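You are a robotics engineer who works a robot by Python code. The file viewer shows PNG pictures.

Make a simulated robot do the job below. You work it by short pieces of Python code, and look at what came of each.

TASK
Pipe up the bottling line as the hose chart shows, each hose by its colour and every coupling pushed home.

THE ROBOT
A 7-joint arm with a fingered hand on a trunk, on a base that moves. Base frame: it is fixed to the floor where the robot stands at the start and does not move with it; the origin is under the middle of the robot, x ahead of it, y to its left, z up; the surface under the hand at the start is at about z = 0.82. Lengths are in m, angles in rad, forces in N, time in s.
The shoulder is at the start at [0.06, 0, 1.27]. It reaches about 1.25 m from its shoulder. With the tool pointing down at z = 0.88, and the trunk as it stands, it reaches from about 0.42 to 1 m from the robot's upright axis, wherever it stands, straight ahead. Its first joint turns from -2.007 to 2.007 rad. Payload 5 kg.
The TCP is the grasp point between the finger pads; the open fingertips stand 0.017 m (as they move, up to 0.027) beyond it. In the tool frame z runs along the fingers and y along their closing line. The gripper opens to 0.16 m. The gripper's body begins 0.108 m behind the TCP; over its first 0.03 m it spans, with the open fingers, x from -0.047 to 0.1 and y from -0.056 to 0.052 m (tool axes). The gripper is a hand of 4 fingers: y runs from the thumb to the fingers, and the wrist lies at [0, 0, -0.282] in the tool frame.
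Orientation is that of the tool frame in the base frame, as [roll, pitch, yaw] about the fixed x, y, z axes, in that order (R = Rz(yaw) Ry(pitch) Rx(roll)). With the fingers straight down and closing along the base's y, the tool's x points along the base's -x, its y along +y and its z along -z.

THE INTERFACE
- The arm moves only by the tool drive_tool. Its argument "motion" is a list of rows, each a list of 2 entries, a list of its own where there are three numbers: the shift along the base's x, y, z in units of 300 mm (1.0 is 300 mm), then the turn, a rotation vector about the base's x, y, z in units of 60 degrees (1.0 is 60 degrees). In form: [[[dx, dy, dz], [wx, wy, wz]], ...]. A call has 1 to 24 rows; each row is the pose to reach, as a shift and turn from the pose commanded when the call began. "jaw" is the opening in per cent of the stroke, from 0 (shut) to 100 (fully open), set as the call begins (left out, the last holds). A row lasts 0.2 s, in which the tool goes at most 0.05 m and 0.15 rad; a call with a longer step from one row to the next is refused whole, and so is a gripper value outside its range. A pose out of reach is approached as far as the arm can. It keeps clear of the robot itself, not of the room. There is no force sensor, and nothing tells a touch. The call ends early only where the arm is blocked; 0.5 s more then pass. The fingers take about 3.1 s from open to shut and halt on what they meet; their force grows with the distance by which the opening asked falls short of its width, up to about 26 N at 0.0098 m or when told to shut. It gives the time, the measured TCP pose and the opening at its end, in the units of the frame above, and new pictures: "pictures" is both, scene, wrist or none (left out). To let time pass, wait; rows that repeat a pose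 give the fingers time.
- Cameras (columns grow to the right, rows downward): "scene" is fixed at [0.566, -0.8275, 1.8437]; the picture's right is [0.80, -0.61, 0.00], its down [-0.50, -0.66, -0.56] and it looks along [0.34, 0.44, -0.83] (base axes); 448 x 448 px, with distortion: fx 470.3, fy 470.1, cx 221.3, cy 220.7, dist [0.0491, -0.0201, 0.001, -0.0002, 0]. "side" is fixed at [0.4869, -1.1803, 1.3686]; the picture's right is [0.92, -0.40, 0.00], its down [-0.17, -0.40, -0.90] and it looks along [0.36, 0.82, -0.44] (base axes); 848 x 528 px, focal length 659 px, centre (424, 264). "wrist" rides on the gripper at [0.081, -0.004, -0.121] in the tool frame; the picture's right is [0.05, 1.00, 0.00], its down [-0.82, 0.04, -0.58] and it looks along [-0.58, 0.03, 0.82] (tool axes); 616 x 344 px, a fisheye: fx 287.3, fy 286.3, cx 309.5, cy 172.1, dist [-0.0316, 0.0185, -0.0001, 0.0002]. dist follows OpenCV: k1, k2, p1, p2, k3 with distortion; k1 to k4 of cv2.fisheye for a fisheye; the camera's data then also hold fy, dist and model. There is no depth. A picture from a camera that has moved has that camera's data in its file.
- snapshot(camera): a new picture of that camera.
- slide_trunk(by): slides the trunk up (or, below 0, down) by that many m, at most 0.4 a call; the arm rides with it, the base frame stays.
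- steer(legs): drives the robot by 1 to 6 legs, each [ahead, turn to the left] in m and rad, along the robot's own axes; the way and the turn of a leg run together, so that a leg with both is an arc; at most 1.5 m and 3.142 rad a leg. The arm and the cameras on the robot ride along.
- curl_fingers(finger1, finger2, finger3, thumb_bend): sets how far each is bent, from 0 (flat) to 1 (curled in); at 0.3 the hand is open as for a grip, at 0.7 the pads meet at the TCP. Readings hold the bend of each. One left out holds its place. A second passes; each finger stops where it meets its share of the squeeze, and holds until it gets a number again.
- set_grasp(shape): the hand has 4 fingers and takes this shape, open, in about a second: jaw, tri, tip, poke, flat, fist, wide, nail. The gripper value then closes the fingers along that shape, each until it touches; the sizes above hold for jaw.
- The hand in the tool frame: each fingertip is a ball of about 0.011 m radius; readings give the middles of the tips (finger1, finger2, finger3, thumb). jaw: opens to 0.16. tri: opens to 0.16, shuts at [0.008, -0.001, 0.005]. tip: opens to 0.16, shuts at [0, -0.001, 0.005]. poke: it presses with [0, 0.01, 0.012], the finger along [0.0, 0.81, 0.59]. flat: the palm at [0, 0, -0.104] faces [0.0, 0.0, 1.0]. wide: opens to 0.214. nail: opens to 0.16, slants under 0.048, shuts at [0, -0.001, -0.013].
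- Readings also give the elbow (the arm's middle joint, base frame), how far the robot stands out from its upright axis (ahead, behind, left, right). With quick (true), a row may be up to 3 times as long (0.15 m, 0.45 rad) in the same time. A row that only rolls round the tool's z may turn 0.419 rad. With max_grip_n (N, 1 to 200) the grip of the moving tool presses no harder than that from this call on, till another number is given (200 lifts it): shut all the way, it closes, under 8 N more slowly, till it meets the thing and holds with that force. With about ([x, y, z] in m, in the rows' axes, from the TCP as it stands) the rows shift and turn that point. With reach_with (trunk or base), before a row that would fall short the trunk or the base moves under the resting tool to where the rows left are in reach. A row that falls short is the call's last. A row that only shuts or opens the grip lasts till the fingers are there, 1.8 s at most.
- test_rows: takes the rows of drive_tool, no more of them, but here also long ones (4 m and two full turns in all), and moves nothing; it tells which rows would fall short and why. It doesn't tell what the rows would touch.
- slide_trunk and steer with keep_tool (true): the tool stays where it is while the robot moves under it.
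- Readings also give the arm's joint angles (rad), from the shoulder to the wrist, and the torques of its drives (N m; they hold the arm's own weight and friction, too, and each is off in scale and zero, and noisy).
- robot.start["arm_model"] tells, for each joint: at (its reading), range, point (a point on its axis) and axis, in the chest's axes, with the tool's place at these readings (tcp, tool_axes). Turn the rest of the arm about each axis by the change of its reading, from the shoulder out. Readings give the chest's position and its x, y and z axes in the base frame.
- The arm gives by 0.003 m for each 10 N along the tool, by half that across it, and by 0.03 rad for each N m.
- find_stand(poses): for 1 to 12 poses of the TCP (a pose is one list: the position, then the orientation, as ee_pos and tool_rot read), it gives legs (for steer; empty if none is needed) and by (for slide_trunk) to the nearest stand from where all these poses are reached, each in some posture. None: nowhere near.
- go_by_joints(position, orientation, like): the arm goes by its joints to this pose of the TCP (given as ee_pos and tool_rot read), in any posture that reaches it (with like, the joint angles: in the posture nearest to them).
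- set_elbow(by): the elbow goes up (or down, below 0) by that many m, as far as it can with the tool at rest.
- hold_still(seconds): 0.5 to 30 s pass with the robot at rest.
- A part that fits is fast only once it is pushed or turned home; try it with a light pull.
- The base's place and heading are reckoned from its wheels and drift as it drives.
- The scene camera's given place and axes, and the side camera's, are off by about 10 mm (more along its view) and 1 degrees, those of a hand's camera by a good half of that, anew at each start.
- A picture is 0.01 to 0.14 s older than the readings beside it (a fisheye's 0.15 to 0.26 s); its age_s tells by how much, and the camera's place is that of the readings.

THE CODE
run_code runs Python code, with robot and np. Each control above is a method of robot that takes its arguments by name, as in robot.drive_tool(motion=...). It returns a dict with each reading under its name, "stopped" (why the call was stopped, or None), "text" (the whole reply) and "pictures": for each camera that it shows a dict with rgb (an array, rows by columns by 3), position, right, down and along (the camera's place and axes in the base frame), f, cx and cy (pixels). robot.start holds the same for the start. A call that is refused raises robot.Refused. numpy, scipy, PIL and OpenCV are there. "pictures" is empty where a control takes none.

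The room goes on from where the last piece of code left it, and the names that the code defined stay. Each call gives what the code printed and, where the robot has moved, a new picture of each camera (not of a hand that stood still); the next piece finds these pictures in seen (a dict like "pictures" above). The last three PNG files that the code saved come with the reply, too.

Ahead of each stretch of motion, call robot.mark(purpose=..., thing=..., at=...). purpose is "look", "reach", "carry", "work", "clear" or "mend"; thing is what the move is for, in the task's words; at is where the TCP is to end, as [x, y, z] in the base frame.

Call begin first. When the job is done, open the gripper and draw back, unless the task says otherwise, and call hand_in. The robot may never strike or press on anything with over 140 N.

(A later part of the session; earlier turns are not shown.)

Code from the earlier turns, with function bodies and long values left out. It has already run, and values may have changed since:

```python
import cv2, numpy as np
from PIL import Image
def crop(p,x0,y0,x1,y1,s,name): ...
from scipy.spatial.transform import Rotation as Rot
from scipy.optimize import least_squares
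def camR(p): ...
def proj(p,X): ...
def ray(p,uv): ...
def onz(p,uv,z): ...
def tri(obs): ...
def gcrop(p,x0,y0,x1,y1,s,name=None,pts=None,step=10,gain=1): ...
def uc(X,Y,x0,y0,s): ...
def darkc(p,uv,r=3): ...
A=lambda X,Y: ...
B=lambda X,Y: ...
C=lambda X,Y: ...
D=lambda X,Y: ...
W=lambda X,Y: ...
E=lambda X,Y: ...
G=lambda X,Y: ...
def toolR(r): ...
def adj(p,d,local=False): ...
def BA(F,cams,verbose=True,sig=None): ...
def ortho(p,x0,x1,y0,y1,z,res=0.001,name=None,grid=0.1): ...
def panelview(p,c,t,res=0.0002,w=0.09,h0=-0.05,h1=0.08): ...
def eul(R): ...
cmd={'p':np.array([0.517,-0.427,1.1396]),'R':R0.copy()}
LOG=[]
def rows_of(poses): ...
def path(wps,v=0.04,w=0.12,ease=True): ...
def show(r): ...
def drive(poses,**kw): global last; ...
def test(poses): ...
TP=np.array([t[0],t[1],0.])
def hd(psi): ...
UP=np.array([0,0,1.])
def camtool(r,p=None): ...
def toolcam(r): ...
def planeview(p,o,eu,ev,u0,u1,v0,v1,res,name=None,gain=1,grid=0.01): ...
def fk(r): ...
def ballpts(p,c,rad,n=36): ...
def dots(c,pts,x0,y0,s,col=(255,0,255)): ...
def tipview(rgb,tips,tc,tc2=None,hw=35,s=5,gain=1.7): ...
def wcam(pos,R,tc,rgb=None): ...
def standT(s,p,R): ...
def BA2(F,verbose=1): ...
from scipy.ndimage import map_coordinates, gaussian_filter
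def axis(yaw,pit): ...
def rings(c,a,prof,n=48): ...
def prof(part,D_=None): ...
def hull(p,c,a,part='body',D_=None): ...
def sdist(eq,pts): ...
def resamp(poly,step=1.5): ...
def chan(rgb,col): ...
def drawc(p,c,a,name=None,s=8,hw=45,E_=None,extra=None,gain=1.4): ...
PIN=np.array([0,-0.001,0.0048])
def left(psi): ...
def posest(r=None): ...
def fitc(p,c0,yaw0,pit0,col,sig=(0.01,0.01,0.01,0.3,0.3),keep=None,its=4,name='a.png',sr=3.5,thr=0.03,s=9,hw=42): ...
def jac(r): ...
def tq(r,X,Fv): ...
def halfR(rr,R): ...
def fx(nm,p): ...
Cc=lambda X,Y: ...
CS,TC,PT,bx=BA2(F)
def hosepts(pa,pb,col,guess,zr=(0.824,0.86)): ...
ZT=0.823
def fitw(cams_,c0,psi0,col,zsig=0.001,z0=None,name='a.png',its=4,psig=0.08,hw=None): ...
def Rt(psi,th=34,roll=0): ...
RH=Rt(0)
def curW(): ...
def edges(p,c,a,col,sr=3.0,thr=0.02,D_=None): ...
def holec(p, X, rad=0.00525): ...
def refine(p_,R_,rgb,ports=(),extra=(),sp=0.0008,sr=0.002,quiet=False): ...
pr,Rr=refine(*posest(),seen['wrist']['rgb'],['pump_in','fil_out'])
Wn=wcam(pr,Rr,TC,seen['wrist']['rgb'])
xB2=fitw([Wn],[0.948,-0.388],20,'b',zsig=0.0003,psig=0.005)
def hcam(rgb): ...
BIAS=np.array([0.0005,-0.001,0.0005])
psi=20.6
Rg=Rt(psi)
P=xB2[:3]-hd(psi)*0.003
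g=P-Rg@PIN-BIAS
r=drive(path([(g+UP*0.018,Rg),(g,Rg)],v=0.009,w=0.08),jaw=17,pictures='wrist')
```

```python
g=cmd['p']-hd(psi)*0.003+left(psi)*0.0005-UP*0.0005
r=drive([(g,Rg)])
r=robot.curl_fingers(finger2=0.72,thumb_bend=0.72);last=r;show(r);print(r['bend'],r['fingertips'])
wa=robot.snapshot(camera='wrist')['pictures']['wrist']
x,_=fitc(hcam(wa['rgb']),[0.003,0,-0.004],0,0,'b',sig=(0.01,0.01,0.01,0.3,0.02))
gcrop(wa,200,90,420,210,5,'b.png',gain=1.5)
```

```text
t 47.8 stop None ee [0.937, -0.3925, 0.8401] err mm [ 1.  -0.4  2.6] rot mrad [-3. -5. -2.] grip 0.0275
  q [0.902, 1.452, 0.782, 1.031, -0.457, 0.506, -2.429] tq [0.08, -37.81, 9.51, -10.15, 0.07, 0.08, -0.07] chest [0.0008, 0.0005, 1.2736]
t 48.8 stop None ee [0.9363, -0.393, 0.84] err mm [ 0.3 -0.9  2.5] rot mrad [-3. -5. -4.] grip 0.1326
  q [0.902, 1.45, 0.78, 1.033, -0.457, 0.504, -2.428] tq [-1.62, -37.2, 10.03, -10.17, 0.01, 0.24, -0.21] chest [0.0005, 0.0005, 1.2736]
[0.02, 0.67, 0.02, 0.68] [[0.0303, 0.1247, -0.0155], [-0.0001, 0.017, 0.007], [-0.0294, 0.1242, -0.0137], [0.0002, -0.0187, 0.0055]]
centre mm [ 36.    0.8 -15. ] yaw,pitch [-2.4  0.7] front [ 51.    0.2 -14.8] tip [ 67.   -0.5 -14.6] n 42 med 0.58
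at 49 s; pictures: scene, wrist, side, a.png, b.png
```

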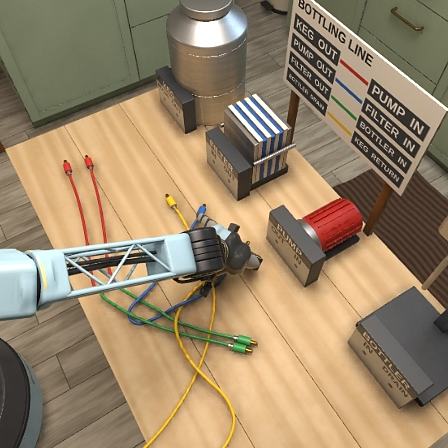

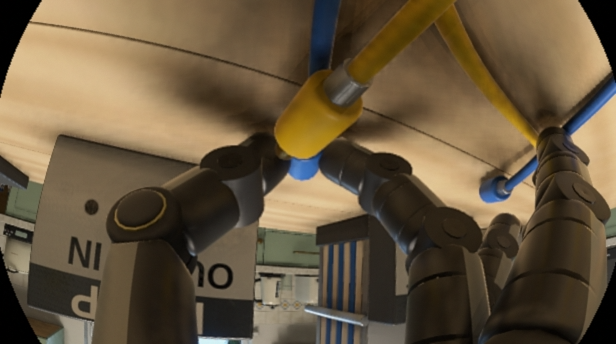

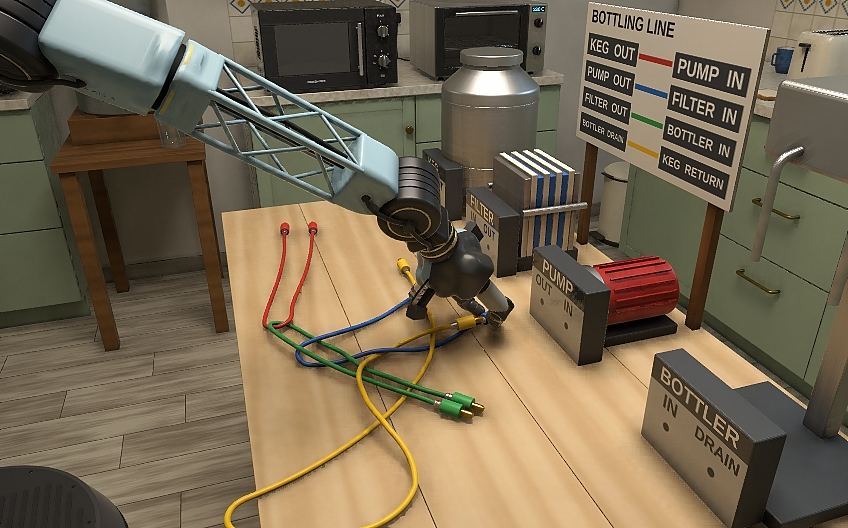

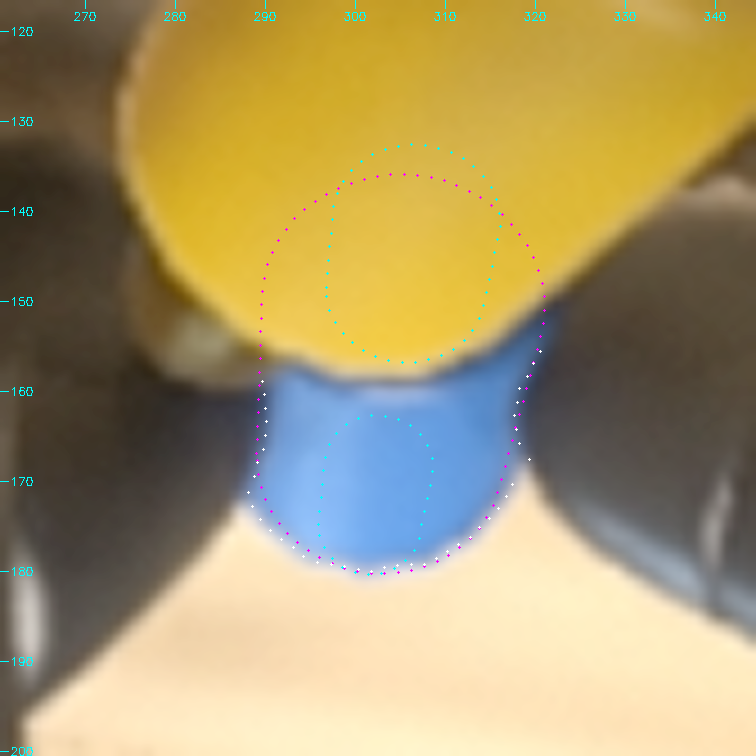

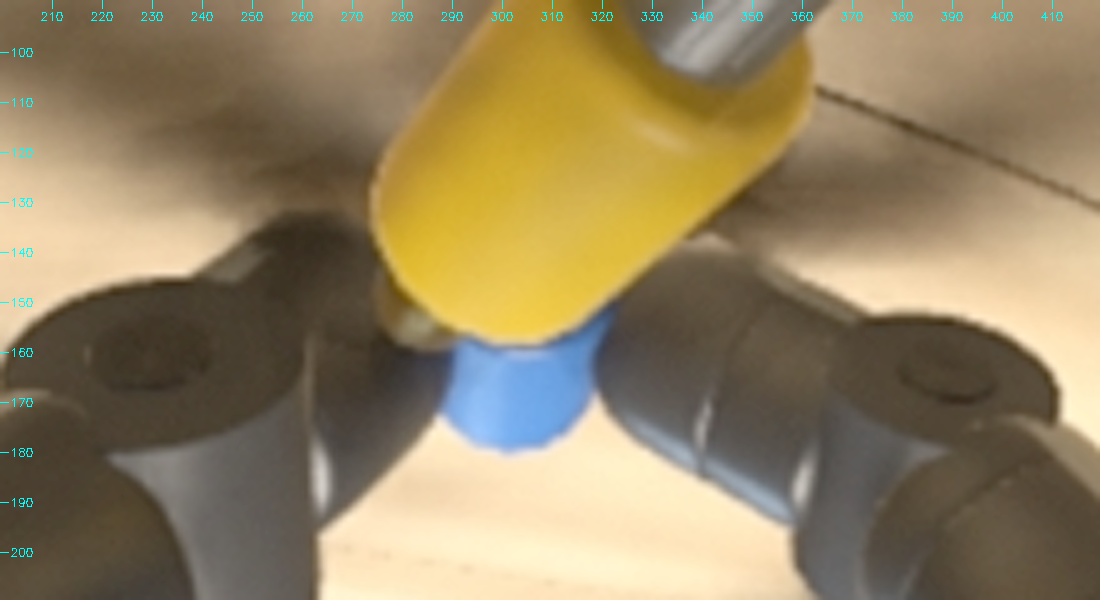

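```python
tP=PT['keg_ret']-PT['bot_drain'];tP[2]=0;TP=tP/np.linalg.norm(tP);NP=np.array([TP[1],-TP[0],0]);PSI=np.degrees(np.arctan2(NP[1],NP[0]));print(PSI)
def portpose(port,gap,tipH,yaw=0,pit=0,roll=0):
    # hand pose that puts the held pin's tip `gap` before the port, the coupling's axis along the port's
    M=(Rot.from_euler('z',PSI,degrees=True)*Rot.from_euler('x',roll,degrees=True)*Rot.from_euler('y',pit,degrees=True)*Rot.from_euler('z',-yaw,degrees=True)).as_matrix()
    R=M@RH
    return PT[port]-NP*gap-M@np.array(tipH)-R@PIN,R
pp,Rp=portpose('pump_out',0.030,[0.034,0.0005,-0.004])
robot.mark(purpose='carry',thing='blue hose coupling',at=pp.tolist())
ps=path([(cmd['p']+UP*0.02,Rt(18)),(pp-BIAS,Rp)],v=0.009,w=0.07);test(ps)
r=drive(ps);print(r['bend'])
```

```text
-6.011599897156134
every row is in reach
fingertips at the last pose, as now bent (base frame): [[0.926, -0.301, 0.869], [0.951, -0.413, 0.868], [0.976, -0.309, 0.901], [0.947, -0.447, 0.869]]
t 51.3 stop None ee [0.9451, -0.4303, 0.8763] err mm [-0.1 -1.4  2.6] rot mrad [-0.  1.  2.] grip 0.1271
  q [0.737, 1.262, 0.426, 1.143, -0.339, 0.262, -1.868] tq [-1.2, -40.77, 7.82, -18.09, -0.13, -1.47, -0.12] chest [0.0007, 0.0003, 1.2736]
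[0.02, 0.72, 0.03, 0.69]
at 51 s; pictures: scene, wrist, side
```

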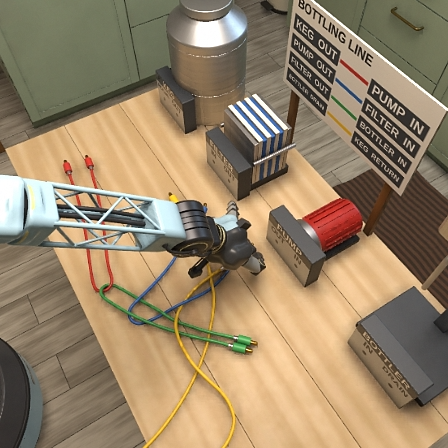

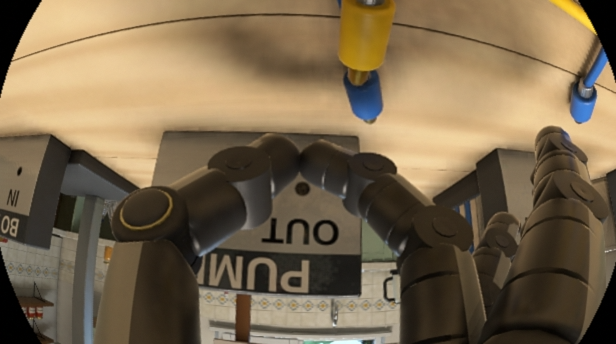

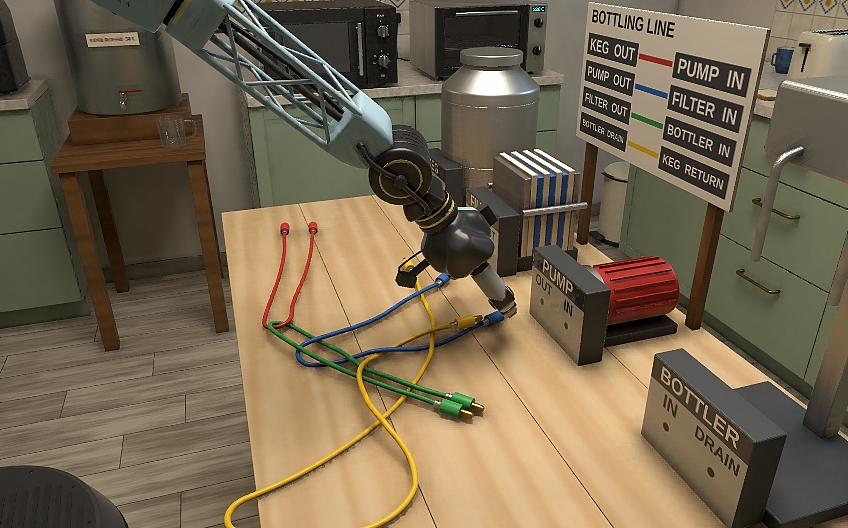

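```python
pr,Rr=refine(*posest(),seen['wrist']['rgb'],['pump_out','bot_in'])
Wn=wcam(pr,Rr,TC,seen['wrist']['rgb'])
xB2=fitw([Wn],onz(Wn,(364,98),0.832),10,'b',zsig=0.0003,psig=0.005,name='b.png')
robot.mark(purpose='mend',thing='blue hose coupling',at=(xB2[:3]+UP*0.03).tolist())
r=robot.set_grasp(shape='nail');print(r['bend'],r['fingertips'])
psi=np.degrees(xB2[3]);Rg=Rt(psi,30,0)
g=xB2[:3]-hd(psi)*0.006+UP*0.04
ps=path([(g,Rg)],v=0.004,w=0.03);print(len(ps))
r=drive(ps+[ps[-1]]*max(0,11-len(ps)),jaw=18);print(r['bend'],r['fingertips'])
```

```text
pump_out seen off mm (left,up) 0.5 -1.3 dia 11.9
bot_in seen off mm (left,up) -0.5 1.4 dia 9.6
pose corr [ 0.8 -0.5  0.7  6.2 -1.  -1. ] res [-0.3  1.1  0.5 -1.3]
centre [ 0.9478 -0.4003  0.8348] yaw,pitch [12.9 -0.1] [81]
[0.01, 0.31, 0.01, 0.31] [[0.0298, 0.1249, -0.015], [-0.0003, 0.0884, 0.0076], [-0.0307, 0.1255, -0.0142], [-0.0001, -0.0872, 0.0063]]
13
t 55.2 stop None ee [0.9427, -0.4006, 0.8735] err mm [ 0.8  1.  -1.3] rot mrad [-3. -3. -2.] grip 0.0301
  q [0.826, 1.346, 0.649, 1.051, -0.422, 0.504, -2.217] tq [-0.41, -41.28, 10.16, -17.1, 0.16, -1.06, -0.12] chest [0.001, 0.0006, 1.2736]
[0.02, 0.68, 0.02, 0.53] [[0.0298, 0.1249, -0.015], [-0.0002, 0.0251, -0.0119], [-0.0299, 0.124, -0.0154], [0.0008, -0.0285, -0.0147]]
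at 55 s; pictures: scene, wrist, side, b.png
```

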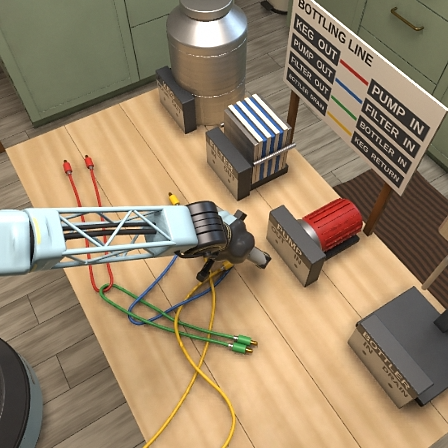

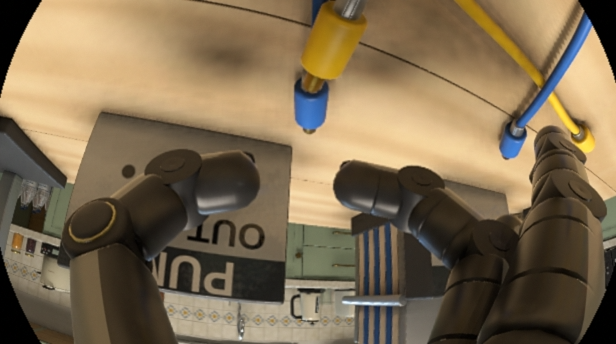

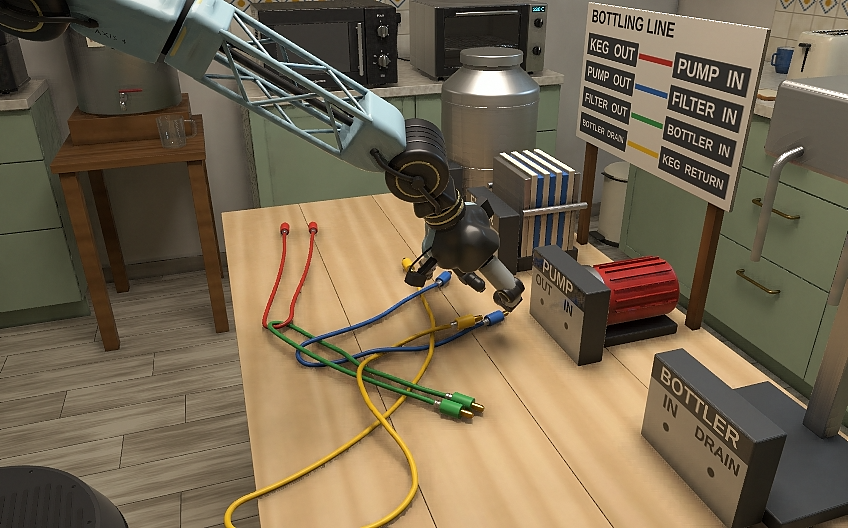

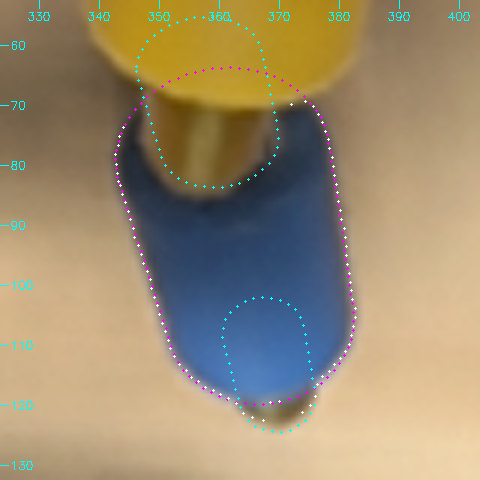

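```python
w=seen['wrist']
im=gcrop(w,130,130,480,250,4,gain=1.8,step=0);Image.fromarray(im[::-1,::-1]).save('a.png')
tc=dict(TC);tc['rgb']=w['rgb']
planeview(tc,[0,0,0],[0,1,0],[0,0,1],-0.08,0.08,-0.06,0.03,0.00015,'b.png',gain=1.8)
gcrop(seen['side'],455,255,535,330,12,'c.png',gain=1.6)
```

```text
at 55 s; pictures: a.png, b.png, c.png
```

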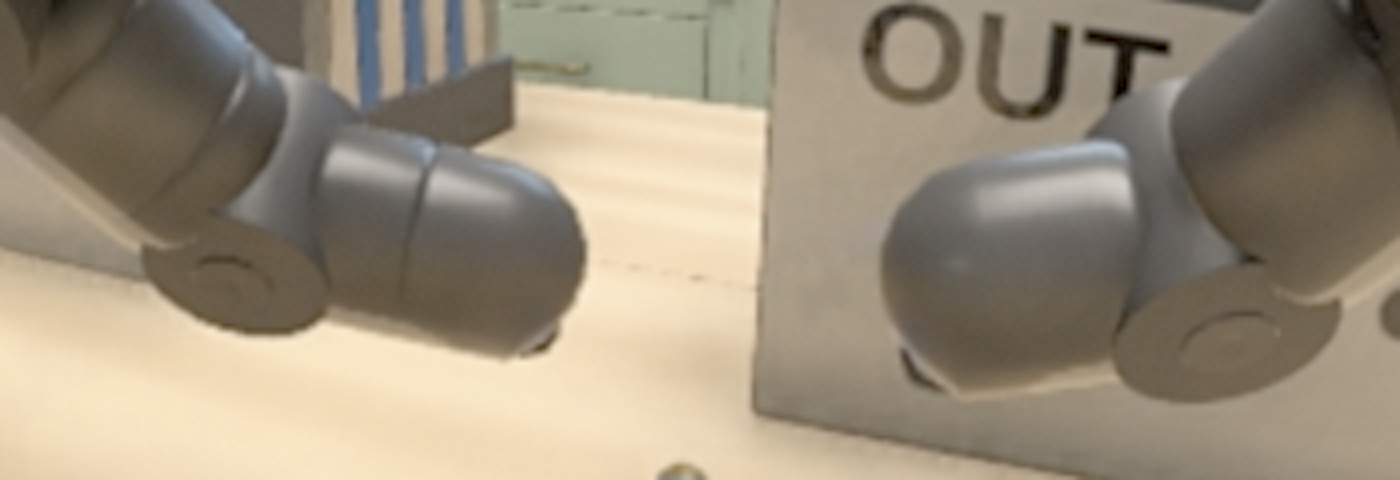

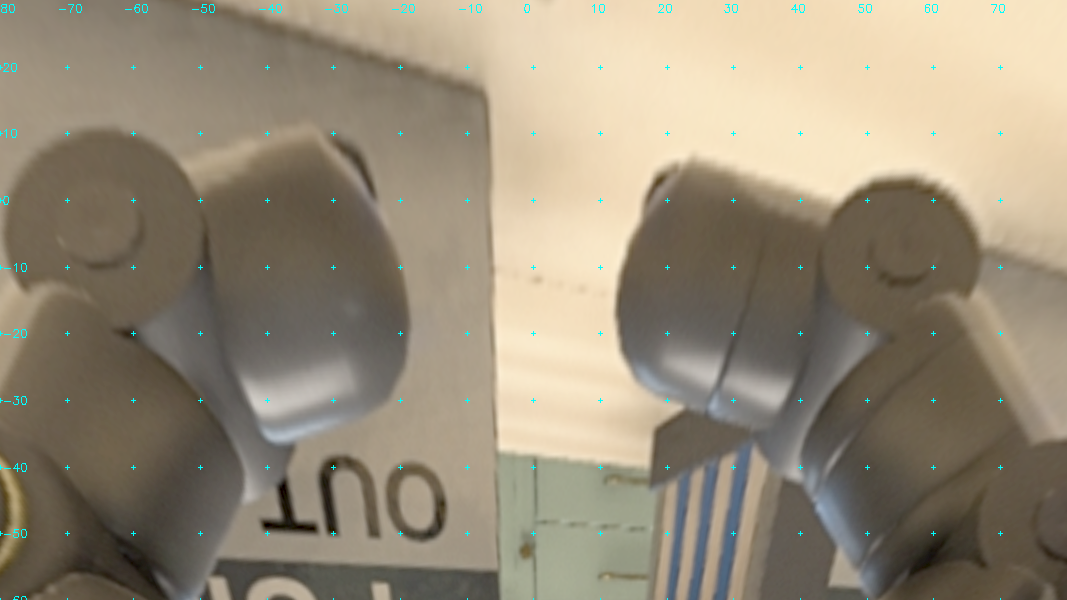

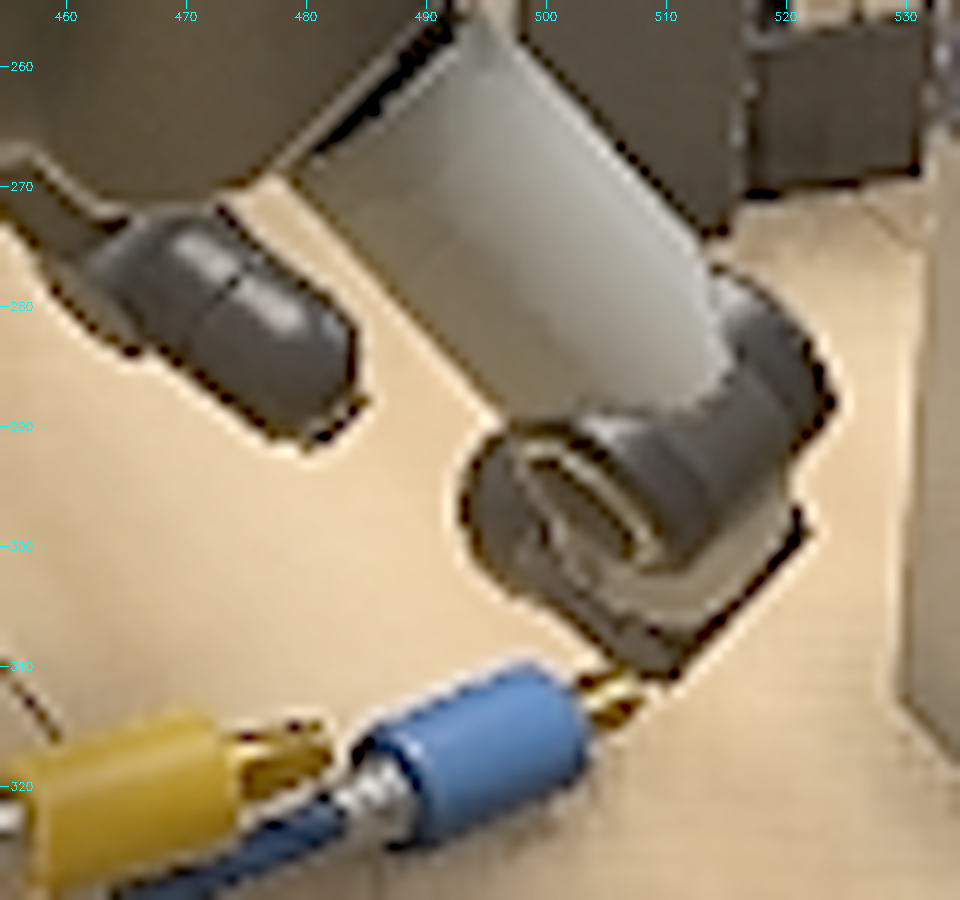

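```python
pr,Rr=refine(*posest(),seen['wrist']['rgb'],[],extra=[('pump_br',(101.5,112)),('pump_bl',(291,146))])
Wn=wcam(pr,Rr,TC,seen['wrist']['rgb'])
gcrop(Wn,90,100,310,190,5,'b.png',pts=proj(Wn,[PT[k] for k in('pump_br','pump_bl','pump_in')]),gain=1.3)
xB2=fitw([Wn],[0.946,-0.401],13,'b',zsig=0.0003,psig=0.005)
PIN=np.array([0,-0.0017,-0.0133]);RH=Rt(0,20,4.5)
psi=np.degrees(xB2[3]);Rg=Rt(psi,20,4.5)
P=xB2[:3]-hd(psi)*0.003;P[2]=ZT+0.0115;g=P-Rg@PIN-BIAS;print(g,cmd['p'])
robot.mark(purpose='reach',thing='blue hose coupling',at=g.tolist())
r=drive(path([(g+UP*0.018,Rg),(g,Rg)],v=0.009,w=0.08),pictures='wrist');print(r['fingertips'])
x,_=fitc(hcam(r['pictures']['wrist']['rgb']),[0.003,0,-0.003],0,0,'b',sig=(0.01,0.01,0.01,0.3,0.02),name='c.png')
```

```text
pose corr [-1.5 -2.6  1.1 -1.   0.  -2.7] res [-2.7 -0.9  0.2  0.7]
centre [ 0.947  -0.4     0.8328] yaw,pitch [13.5 -0.2] [83]
[ 0.94737326 -0.39605626  0.821674  ] [ 0.9419441  -0.4016403   0.87481583]
t 57.0 stop None ee [0.9467, -0.3956, 0.8226] err mm [-0.7  0.5  0.9] rot mrad [-4. -4. -2.] grip 0.0298
  q [0.703, 1.494, 0.621, 0.717, -0.407, 0.819, -2.234] tq [-0.03, -43.38, 7.54, -17.3, 0.24, -0.55, -0.09] chest [0.001, 0.0005, 1.2736]
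[[0.0298, 0.1249, -0.015], [-0.0002, 0.0251, -0.0119], [-0.0291, 0.1245, -0.015], [-0.0006, -0.0267, -0.0137]]
centre mm [ 4.5  0.2 -3.2] yaw,pitch [-0.2 -1.6] front [19.5  0.1 -3.6] tip [35.5  0.1 -4.1] n 98 med 0.2
at 57 s; pictures: scene, wrist, side, b.png, a.png, c.png
```

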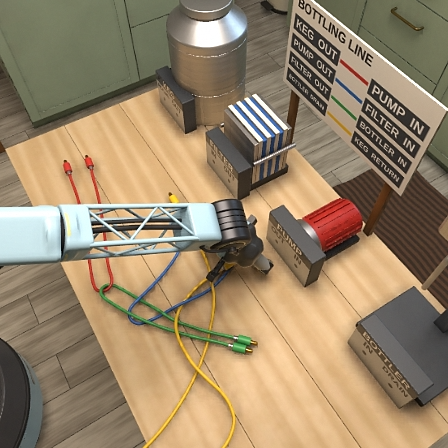

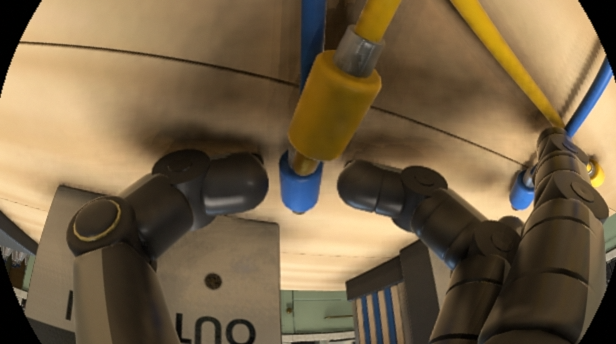

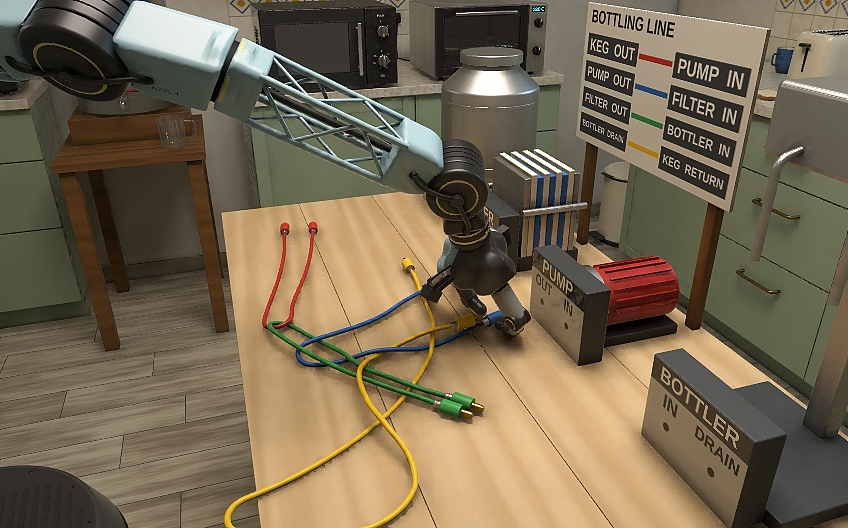

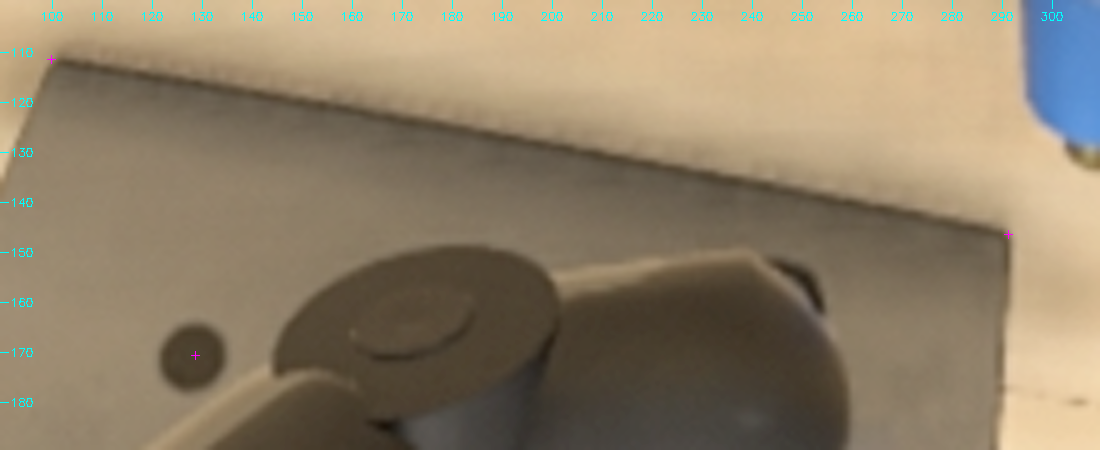

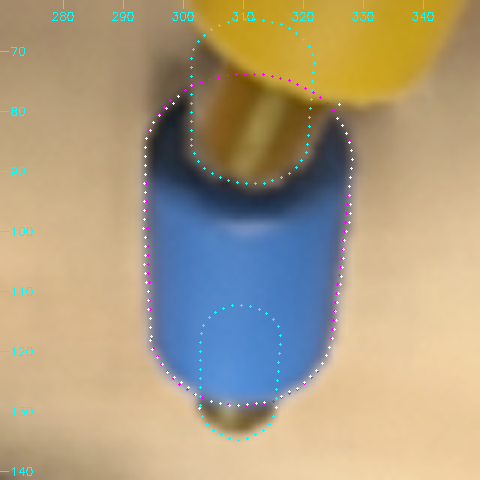

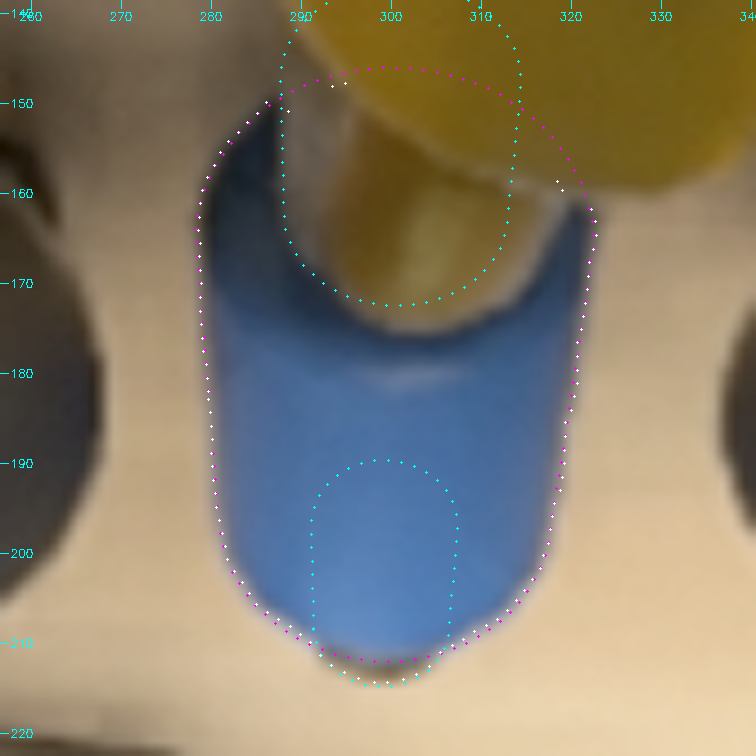

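```python
g=cmd['p']-UP*0.0012
r=drive([(g,Rg)],jaw=0,max_grip_n=5,pictures='wrist');print(r['bend'],r['fingertips'])
ims=[gcrop(r['pictures']['wrist'],240,130,370,230,5,gain=1.5)]
r=drive([(g+UP*z,Rg) for z in(0.006,0.014,0.022)],pictures='wrist');print(r['bend'],r['fingertips'])
ims+=[gcrop(r['pictures']['wrist'],240,130,370,230,5,gain=1.5)]
Image.fromarray(np.hstack(ims)).save('a.png')
```

```text
t 57.6 stop None ee [0.9476, -0.3982, 0.822] err mm [ 0.2 -2.1  1.5] rot mrad [-6. -4. -2.] grip 0.0218
  q [0.703, 1.496, 0.62, 0.717, -0.408, 0.817, -2.232] tq [-0.94, -41.37, 7.47, -15.05, 0.2, 0.07, 0.0] chest [0.0009, 0.0004, 1.2737]
[0.01, 0.71, 0.01, 0.56] [[0.0298, 0.1249, -0.015], [0.0001, 0.0192, -0.0121], [-0.0291, 0.1245, -0.015], [0.0001, -0.0234, -0.0142]]
t 58.9 stop None ee [0.9473, -0.3956, 0.8441] err mm [-0.1  0.5  1.6] rot mrad [-4. -4. -2.] grip 0.0118
  q [0.712, 1.457, 0.62, 0.754, -0.405, 0.819, -2.218] tq [-0.13, -42.75, 8.49, -18.19, 0.27, -0.41, -0.08] chest [0.0012, 0.0003, 1.2736]
[0.15, 0.74, 0.14, 0.57] [[0.0296, 0.1099, -0.0048], [-0.0007, 0.0135, -0.0136], [-0.0298, 0.1115, -0.0041], [0.0002, -0.0191, -0.0147]]
at 59 s; pictures: scene, wrist, side, a.png
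```

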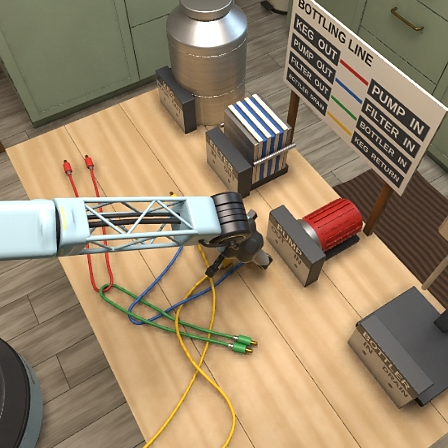

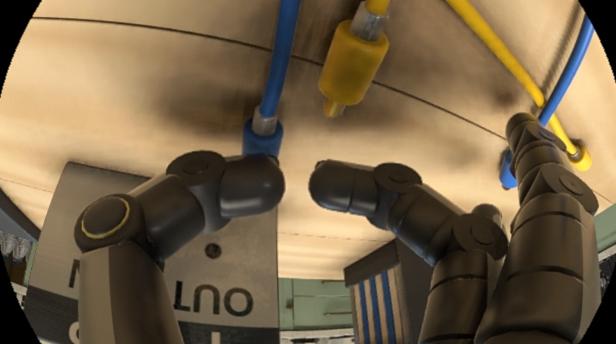

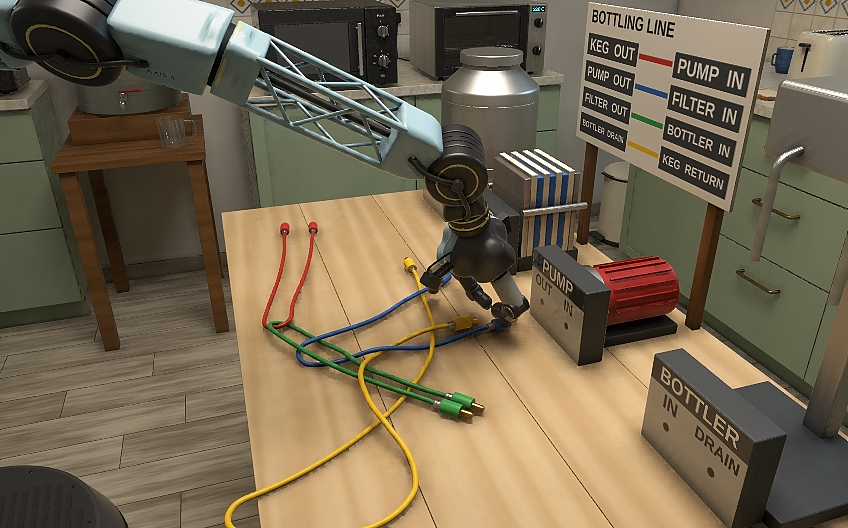

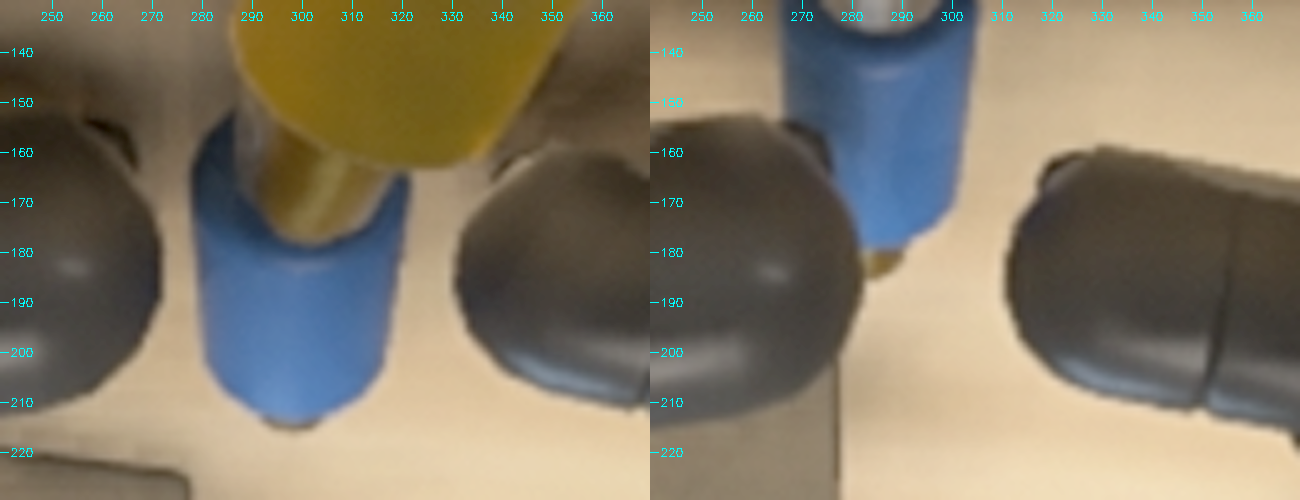

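```python
pr,Rr=refine(*posest(),seen['wrist']['rgb'],['pump_out'])
Wn=wcam(pr,Rr,TC,seen['wrist']['rgb'])
xB2=fitw([Wn],onz(Wn,(263,143),0.832),8,'b',zsig=0.0003,psig=0.005,name='b.png')
print(pr-cmd['p'])
```

```text
pump_out seen off mm (left,up) 0.6 1.5 dia 10.1
pose corr [-0.4 -0.5 -1.3  0.4  0.4 -0.3] res [-0.1 -0.3]
centre [ 0.9511 -0.4167  0.8329] yaw,pitch [ 2.9 -0. ] [59]
[-5.09107601e-04 -8.20649095e-05  3.70048085e-04]
at 59 s; pictures: b.png
```

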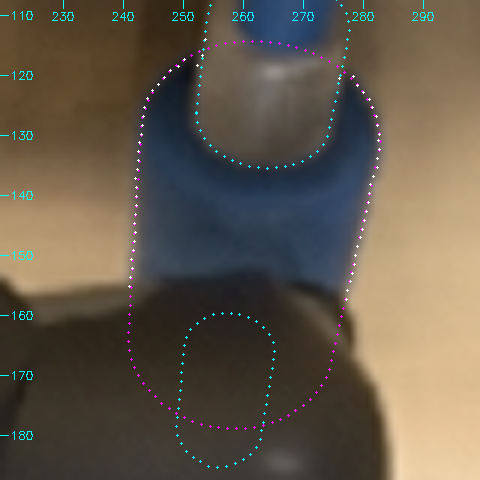

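```python
psi=3;Rg=Rt(psi,20,4.5)
P=np.array([0.9503,-0.4167,0])-hd(psi)*0.003;P[2]=ZT+0.0105;g=P-Rg@PIN-np.array([0,0,0.0003])
robot.mark(purpose='reach',thing='blue hose coupling',at=g.tolist())
r=drive(path([(g+UP*0.022,Rg),(g,Rg)],v=0.007,w=0.06),jaw=18,pictures='wrist');print(r['bend'],r['fingertips'])
x,ia=fitc(hcam(r['pictures']['wrist']['rgb']),[0.003,0,-0.003],0,0,'b',sig=(0.01,0.01,0.01,0.3,0.02),name=None,s=6,hw=45)
r=drive([(g,Rg),(g,Rg)],jaw=0,max_grip_n=6,pictures='wrist');print(r['bend'],r['fingertips'])
Image.fromarray(np.hstack([ia,gcrop(r['pictures']['wrist'],255,135,345,225,6,gain=1.4)])).save('a.png')
```

```text
t 61.2 stop None ee [0.952, -0.4144, 0.8218] err mm [ 0.3 -0.5  0.9] rot mrad [ 0. -4.  5.] grip 0.0276
  q [0.689, 1.484, 0.562, 0.716, -0.387, 0.768, -2.056] tq [-1.17, -40.67, 6.48, -16.03, 0.24, 0.01, -0.11] chest [0.0006, 0.0005, 1.2737]
[0.02, 0.68, 0.02, 0.53] [[0.0299, 0.1237, -0.0142], [0.0003, 0.0245, -0.0121], [-0.0293, 0.1252, -0.0147], [0.0001, -0.0269, -0.014]]
centre mm [ 2.8  0.7 -2.5] yaw,pitch [-0.1 -2.7] front [17.8  0.7 -3.2] tip [33.8  0.7 -3.9] n 107 med 0.19
t 62.9 stop None ee [0.952, -0.4132, 0.8223] err mm [0.3 0.7 1.4] rot mrad [10.  1.  5.] grip 0.0138
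  q [0.691, 1.487, 0.567, 0.709, -0.384, 0.778, -2.059] tq [0.55, -40.8, 5.81, -18.85, -0.2, -1.12, -0.33] chest [0.0007, 0.0006, 1.2736]
[0.1, 0.72, 0.17, 0.56] [[0.0295, 0.1154, -0.0068], [-0.0004, 0.0159, -0.0118], [-0.0302, 0.107, -0.0024], [-0.0001, -0.021, -0.0142]]
at 63 s; pictures: scene, wrist, side, a.png
```

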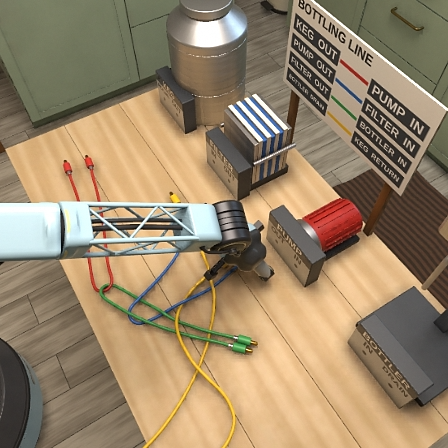

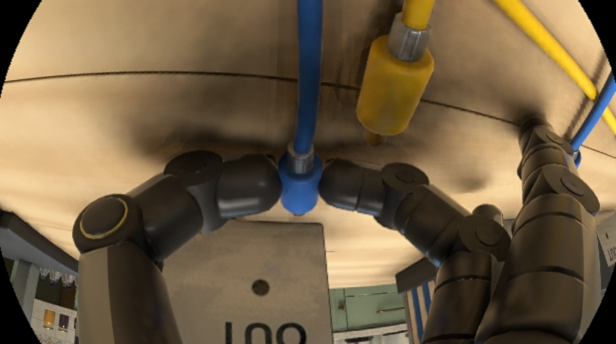

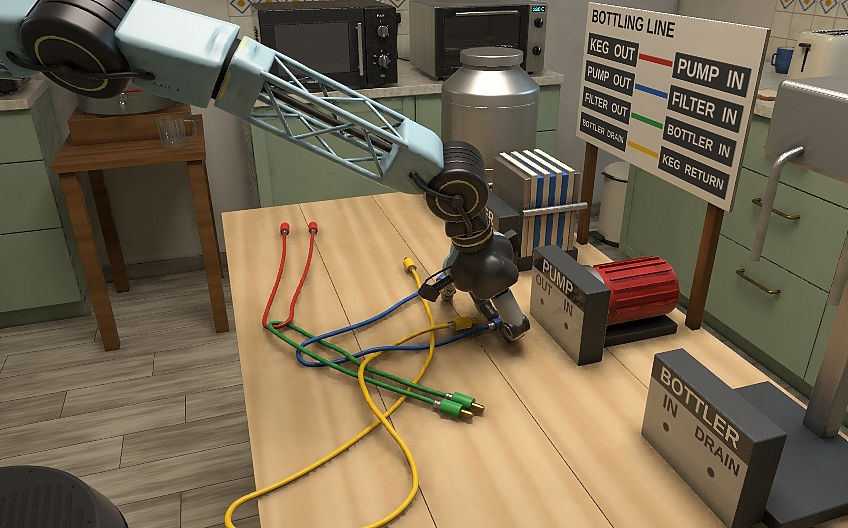

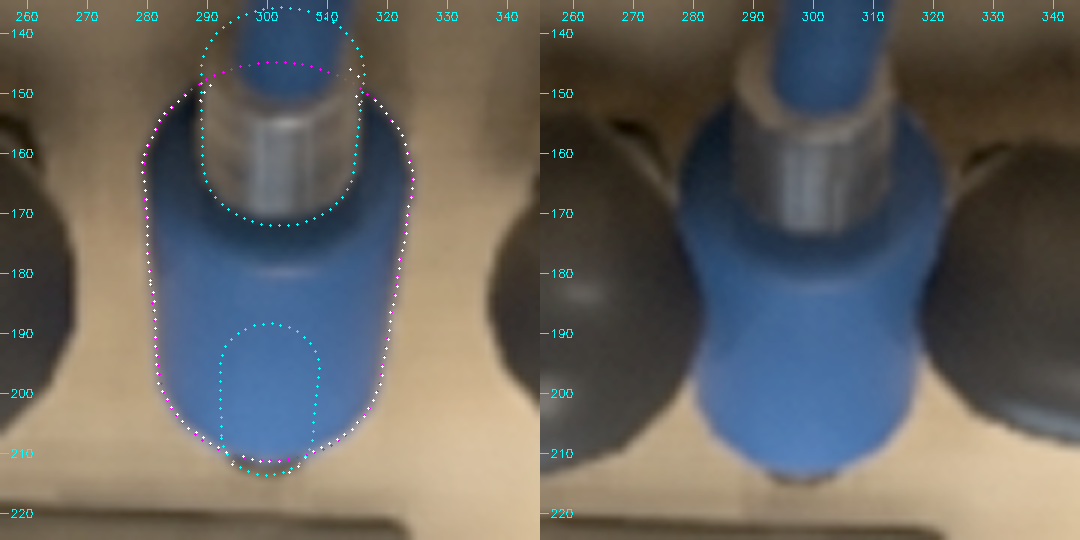

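```python
robot.mark(purpose='carry',thing='blue hose coupling',at=(g+UP*0.036).tolist())
r=drive([(g+UP*z,Rg) for z in(0.004,0.011,0.019,0.027,0.033,0.036)]);print(r['bend'],r['fingertips'])
```

```text
t 64.6 stop None ee [0.9529, -0.4157, 0.8568] err mm [ 1.2 -1.8 -0.1] rot mrad [ 1. -2.  2.] grip 0.0016
  q [0.7, 1.429, 0.562, 0.761, -0.382, 0.78, -2.04] tq [-0.1, -42.45, 7.64, -19.9, 0.18, -0.58, -0.24] chest [0.0011, 0.0004, 1.2736]
[0.02, 0.74, 0.01, 0.6] [[0.0297, 0.124, -0.0131], [-0.0002, 0.0099, -0.0114], [-0.0295, 0.1251, -0.0156], [0.0009, -0.015, -0.0142]]
at 65 s; pictures: scene, wrist, side
```

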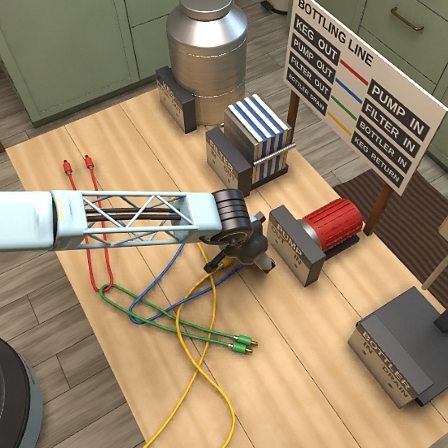

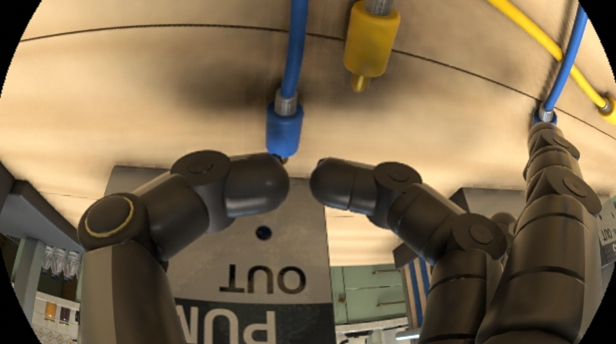

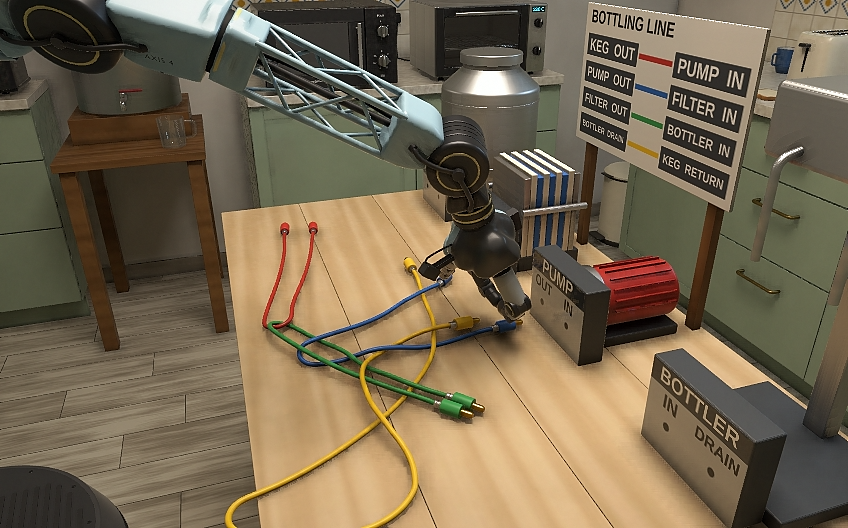

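```python
rows=[]
for c,R,rr in LOG:
    ax,pt=jac(rr);p_=np.array(rr['ee_pos'])
    def T(X,upto): 
        v=np.einsum('ij,ij->i',ax,np.cross(X-pt,[0,0,9.81]));v[upto:]=0;return v
    rows.append((rr['t'],np.array(rr['joint torques']),np.array(rr['joint angles']),np.stack([T(pt[3],3),T(pt[5],4),T(pt[5],5)*0+T(p_,7),T(p_+R[:,0]*0.1,7)-T(p_,7),T(pt[5],6)],1),T(p_,7)/9.81))
for j in (1,2,3,5):
    Amat=[];y=[]
    for i,(t_,tq_,q,Gm,f) in enumerate(rows):
        sg=np.sign(q[j]-rows[i-1][2][j]) if i else 0
        Amat.append(np.r_[Gm[j,:3],1,sg]);y.append(tq_[j])
    Amat=np.array(Amat);y=np.array(y)
    free=np.array([rw[0] in(5.4,13.3,19.5,22.8,25.3,29.1,31.4,41.0,45.5,51.3,55.2,58.9,64.6,57.0) for rw in rows])
    co=np.linalg.lstsq(Amat[free],y[free],rcond=None)[0];res=y-Amat@co
    print('joint',j+1,co.round(2),'rms',res[free].std().round(2));print('   N:',{rw[0]:round(res[i]/rw[4][j],1) for i,rw in enumerate(rows)})
pr,Rr=refine(*posest(),seen['wrist']['rgb'],['pump_out'])
Wn=wcam(pr,Rr,TC,seen['wrist']['rgb'])
xB2=fitw([Wn],onz(Wn,(285,130),0.832),0,'b',zsig=0.0003,psig=0.005,name='b.png')
xY=fitw([Wn],onz(Wn,(372,42),0.832),0,'y',zsig=0.003,psig=0.1,name='a.png')
```

```text
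joint 2 [ 2.08  2.16  0.6  -8.13 -0.27] rms 0.3
   N: {5.4: np.float64(-1.0), 7.0: np.float64(-3.4), 7.5: np.float64(-3.6), 8.7: np.float64(-3.1), 9.6: np.float64(-10.0), 10.5: np.float64(-4.1), 12.0: np.float64(-4.6), 13.3: np.float64(0.5), 19.5: np.float64(-0.1), 22.8: np.float64(-0.1), 25.3: np.float64(0.5), 26.8: np.float64(-4.6), 27.5: np.float64(-4.9), 29.1: np.float64(0.0), 31.4: np.float64(-0.0), 33.9: np.float64(0.7), 36.9: np.float64(-0.0), 41.0: np.float64(-0.4), 42.3: np.float64(1.4), 45.5: np.float64(-0.0), 47.2: np.float64(-2.6), 47.8: np.float64(-2.7), 51.3: np.float64(0.0), 55.2: np.float64(0.1), 57.0: np.float64(0.4), 57.6: np.float64(-1.8), 58.9: np.float64(0.4), 61.2: np.float64(-2.7), 62.9: np.float64(-2.6), 64.6: np.float64(-0.2)}
joint 3 [-1.08  2.39  0.86  1.49  0.07] rms 0.34
   N: {5.4: np.float64(1.1), 7.0: np.float64(-5.1), 7.5: np.float64(-3.3), 8.7: np.float64(-2.3), 9.6: np.float64(-9.4), 10.5: np.float64(-3.7), 12.0: np.float64(-3.5), 13.3: np.float64(-0.3), 19.5: np.float64(-1.3), 22.8: np.float64(-3.0), 25.3: np.float64(-0.4), 26.8: np.float64(-4.3), 27.5: np.float64(-3.2), 29.1: np.float64(1.5), 31.4: np.float64(-0.7), 33.9: np.float64(-0.9), 36.9: np.float64(0.7), 41.0: np.float64(-0.7), 42.3: np.float64(-0.1), 45.5: np.float64(-0.9), 47.2: np.float64(-1.9), 47.8: np.float64(-4.8), 51.3: np.float64(1.0), 55.2: np.float64(-0.2), 57.0: np.float64(-0.5), 57.6: np.float64(-0.8), 58.9: np.float64(1.8), 61.2: np.float64(-2.7), 62.9: np.float64(-6.0), 64.6: np.float64(1.0)}
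joint 4 [ 0.    4.61  0.69 -0.78 -0.18] rms 0.5
   N: {5.4: np.float64(-1.4), 7.0: np.float64(-7.4), 7.5: np.float64(-22.1), 8.7: np.float64(-10.4), 9.6: np.float64(-22.6), 10.5: np.float64(3.2), 12.0: np.float64(-13.3), 13.3: np.float64(-2.0), 19.5: np.float64(-0.6), 22.8: np.float64(0.1), 25.3: np.float64(0.4), 26.8: np.float64(-11.5), 27.5: np.float64(-15.1), 29.1: np.float64(3.1), 31.4: np.float64(2.6), 33.9: np.float64(4.7), 36.9: np.float64(1.7), 41.0: np.float64(-3.3), 42.3: np.float64(-2.5), 45.5: np.float64(-0.6), 47.2: np.float64(-3.4), 47.8: np.float64(-12.1), 51.3: np.float64(-1.0), 55.2: np.float64(2.4), 57.0: np.float64(-1.2), 57.6: np.float64(-7.9), 58.9: np.float64(-0.2), 61.2: np.float64(-6.6), 62.9: np.float64(0.7), 64.6: np.float64(1.6)}
joint 6 [0.   0.   1.27 0.33 0.04] rms 0.07
   N: {5.4: np.float64(-0.2), 7.0: np.float64(-11.4), 7.5: np.float64(-16.2), 8.7: np.float64(-15.6), 9.6: np.float64(-12.4), 10.5: np.float64(-0.2), 12.0: np.float64(-9.5), 13.3: np.float64(-1.3), 19.5: np.float64(0.5), 22.8: np.float64(0.2), 25.3: np.float64(2.4), 26.8: np.float64(-0.6), 27.5: np.float64(-33.4), 29.1: np.float64(-2.3), 31.4: np.float64(-363415.0), 33.9: np.float64(-77.3), 36.9: np.float64(46.3), 41.0: np.float64(-13.2), 42.3: np.float64(-11.1), 45.5: np.float64(-1.0), 47.2: np.float64(-5.7), 47.8: np.float64(-10.4), 51.3: np.float64(-0.6), 55.2: np.float64(0.2), 57.0: np.float64(2.5), 57.6: np.float64(-8.9), 58.9: np.float64(-0.2), 61.2: np.float64(-8.6), 62.9: np.float64(8.0), 64.6: np.float64(0.0)}
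pump_out seen off mm (left,up) 0.2 0.5 dia 9.9
pose corr [-0.2 -0.2 -0.4  0.1  0.1 -0.1] res [-0.  -0.1]
centre [ 0.9546 -0.4257  0.832 ] yaw,pitch [-2.3 -1.4] [93]
centre [ 0.8967 -0.3942  0.8363] yaw,pitch [  6.7 -15.2] [113]
at 65 s; pictures: b.png, a.png
```

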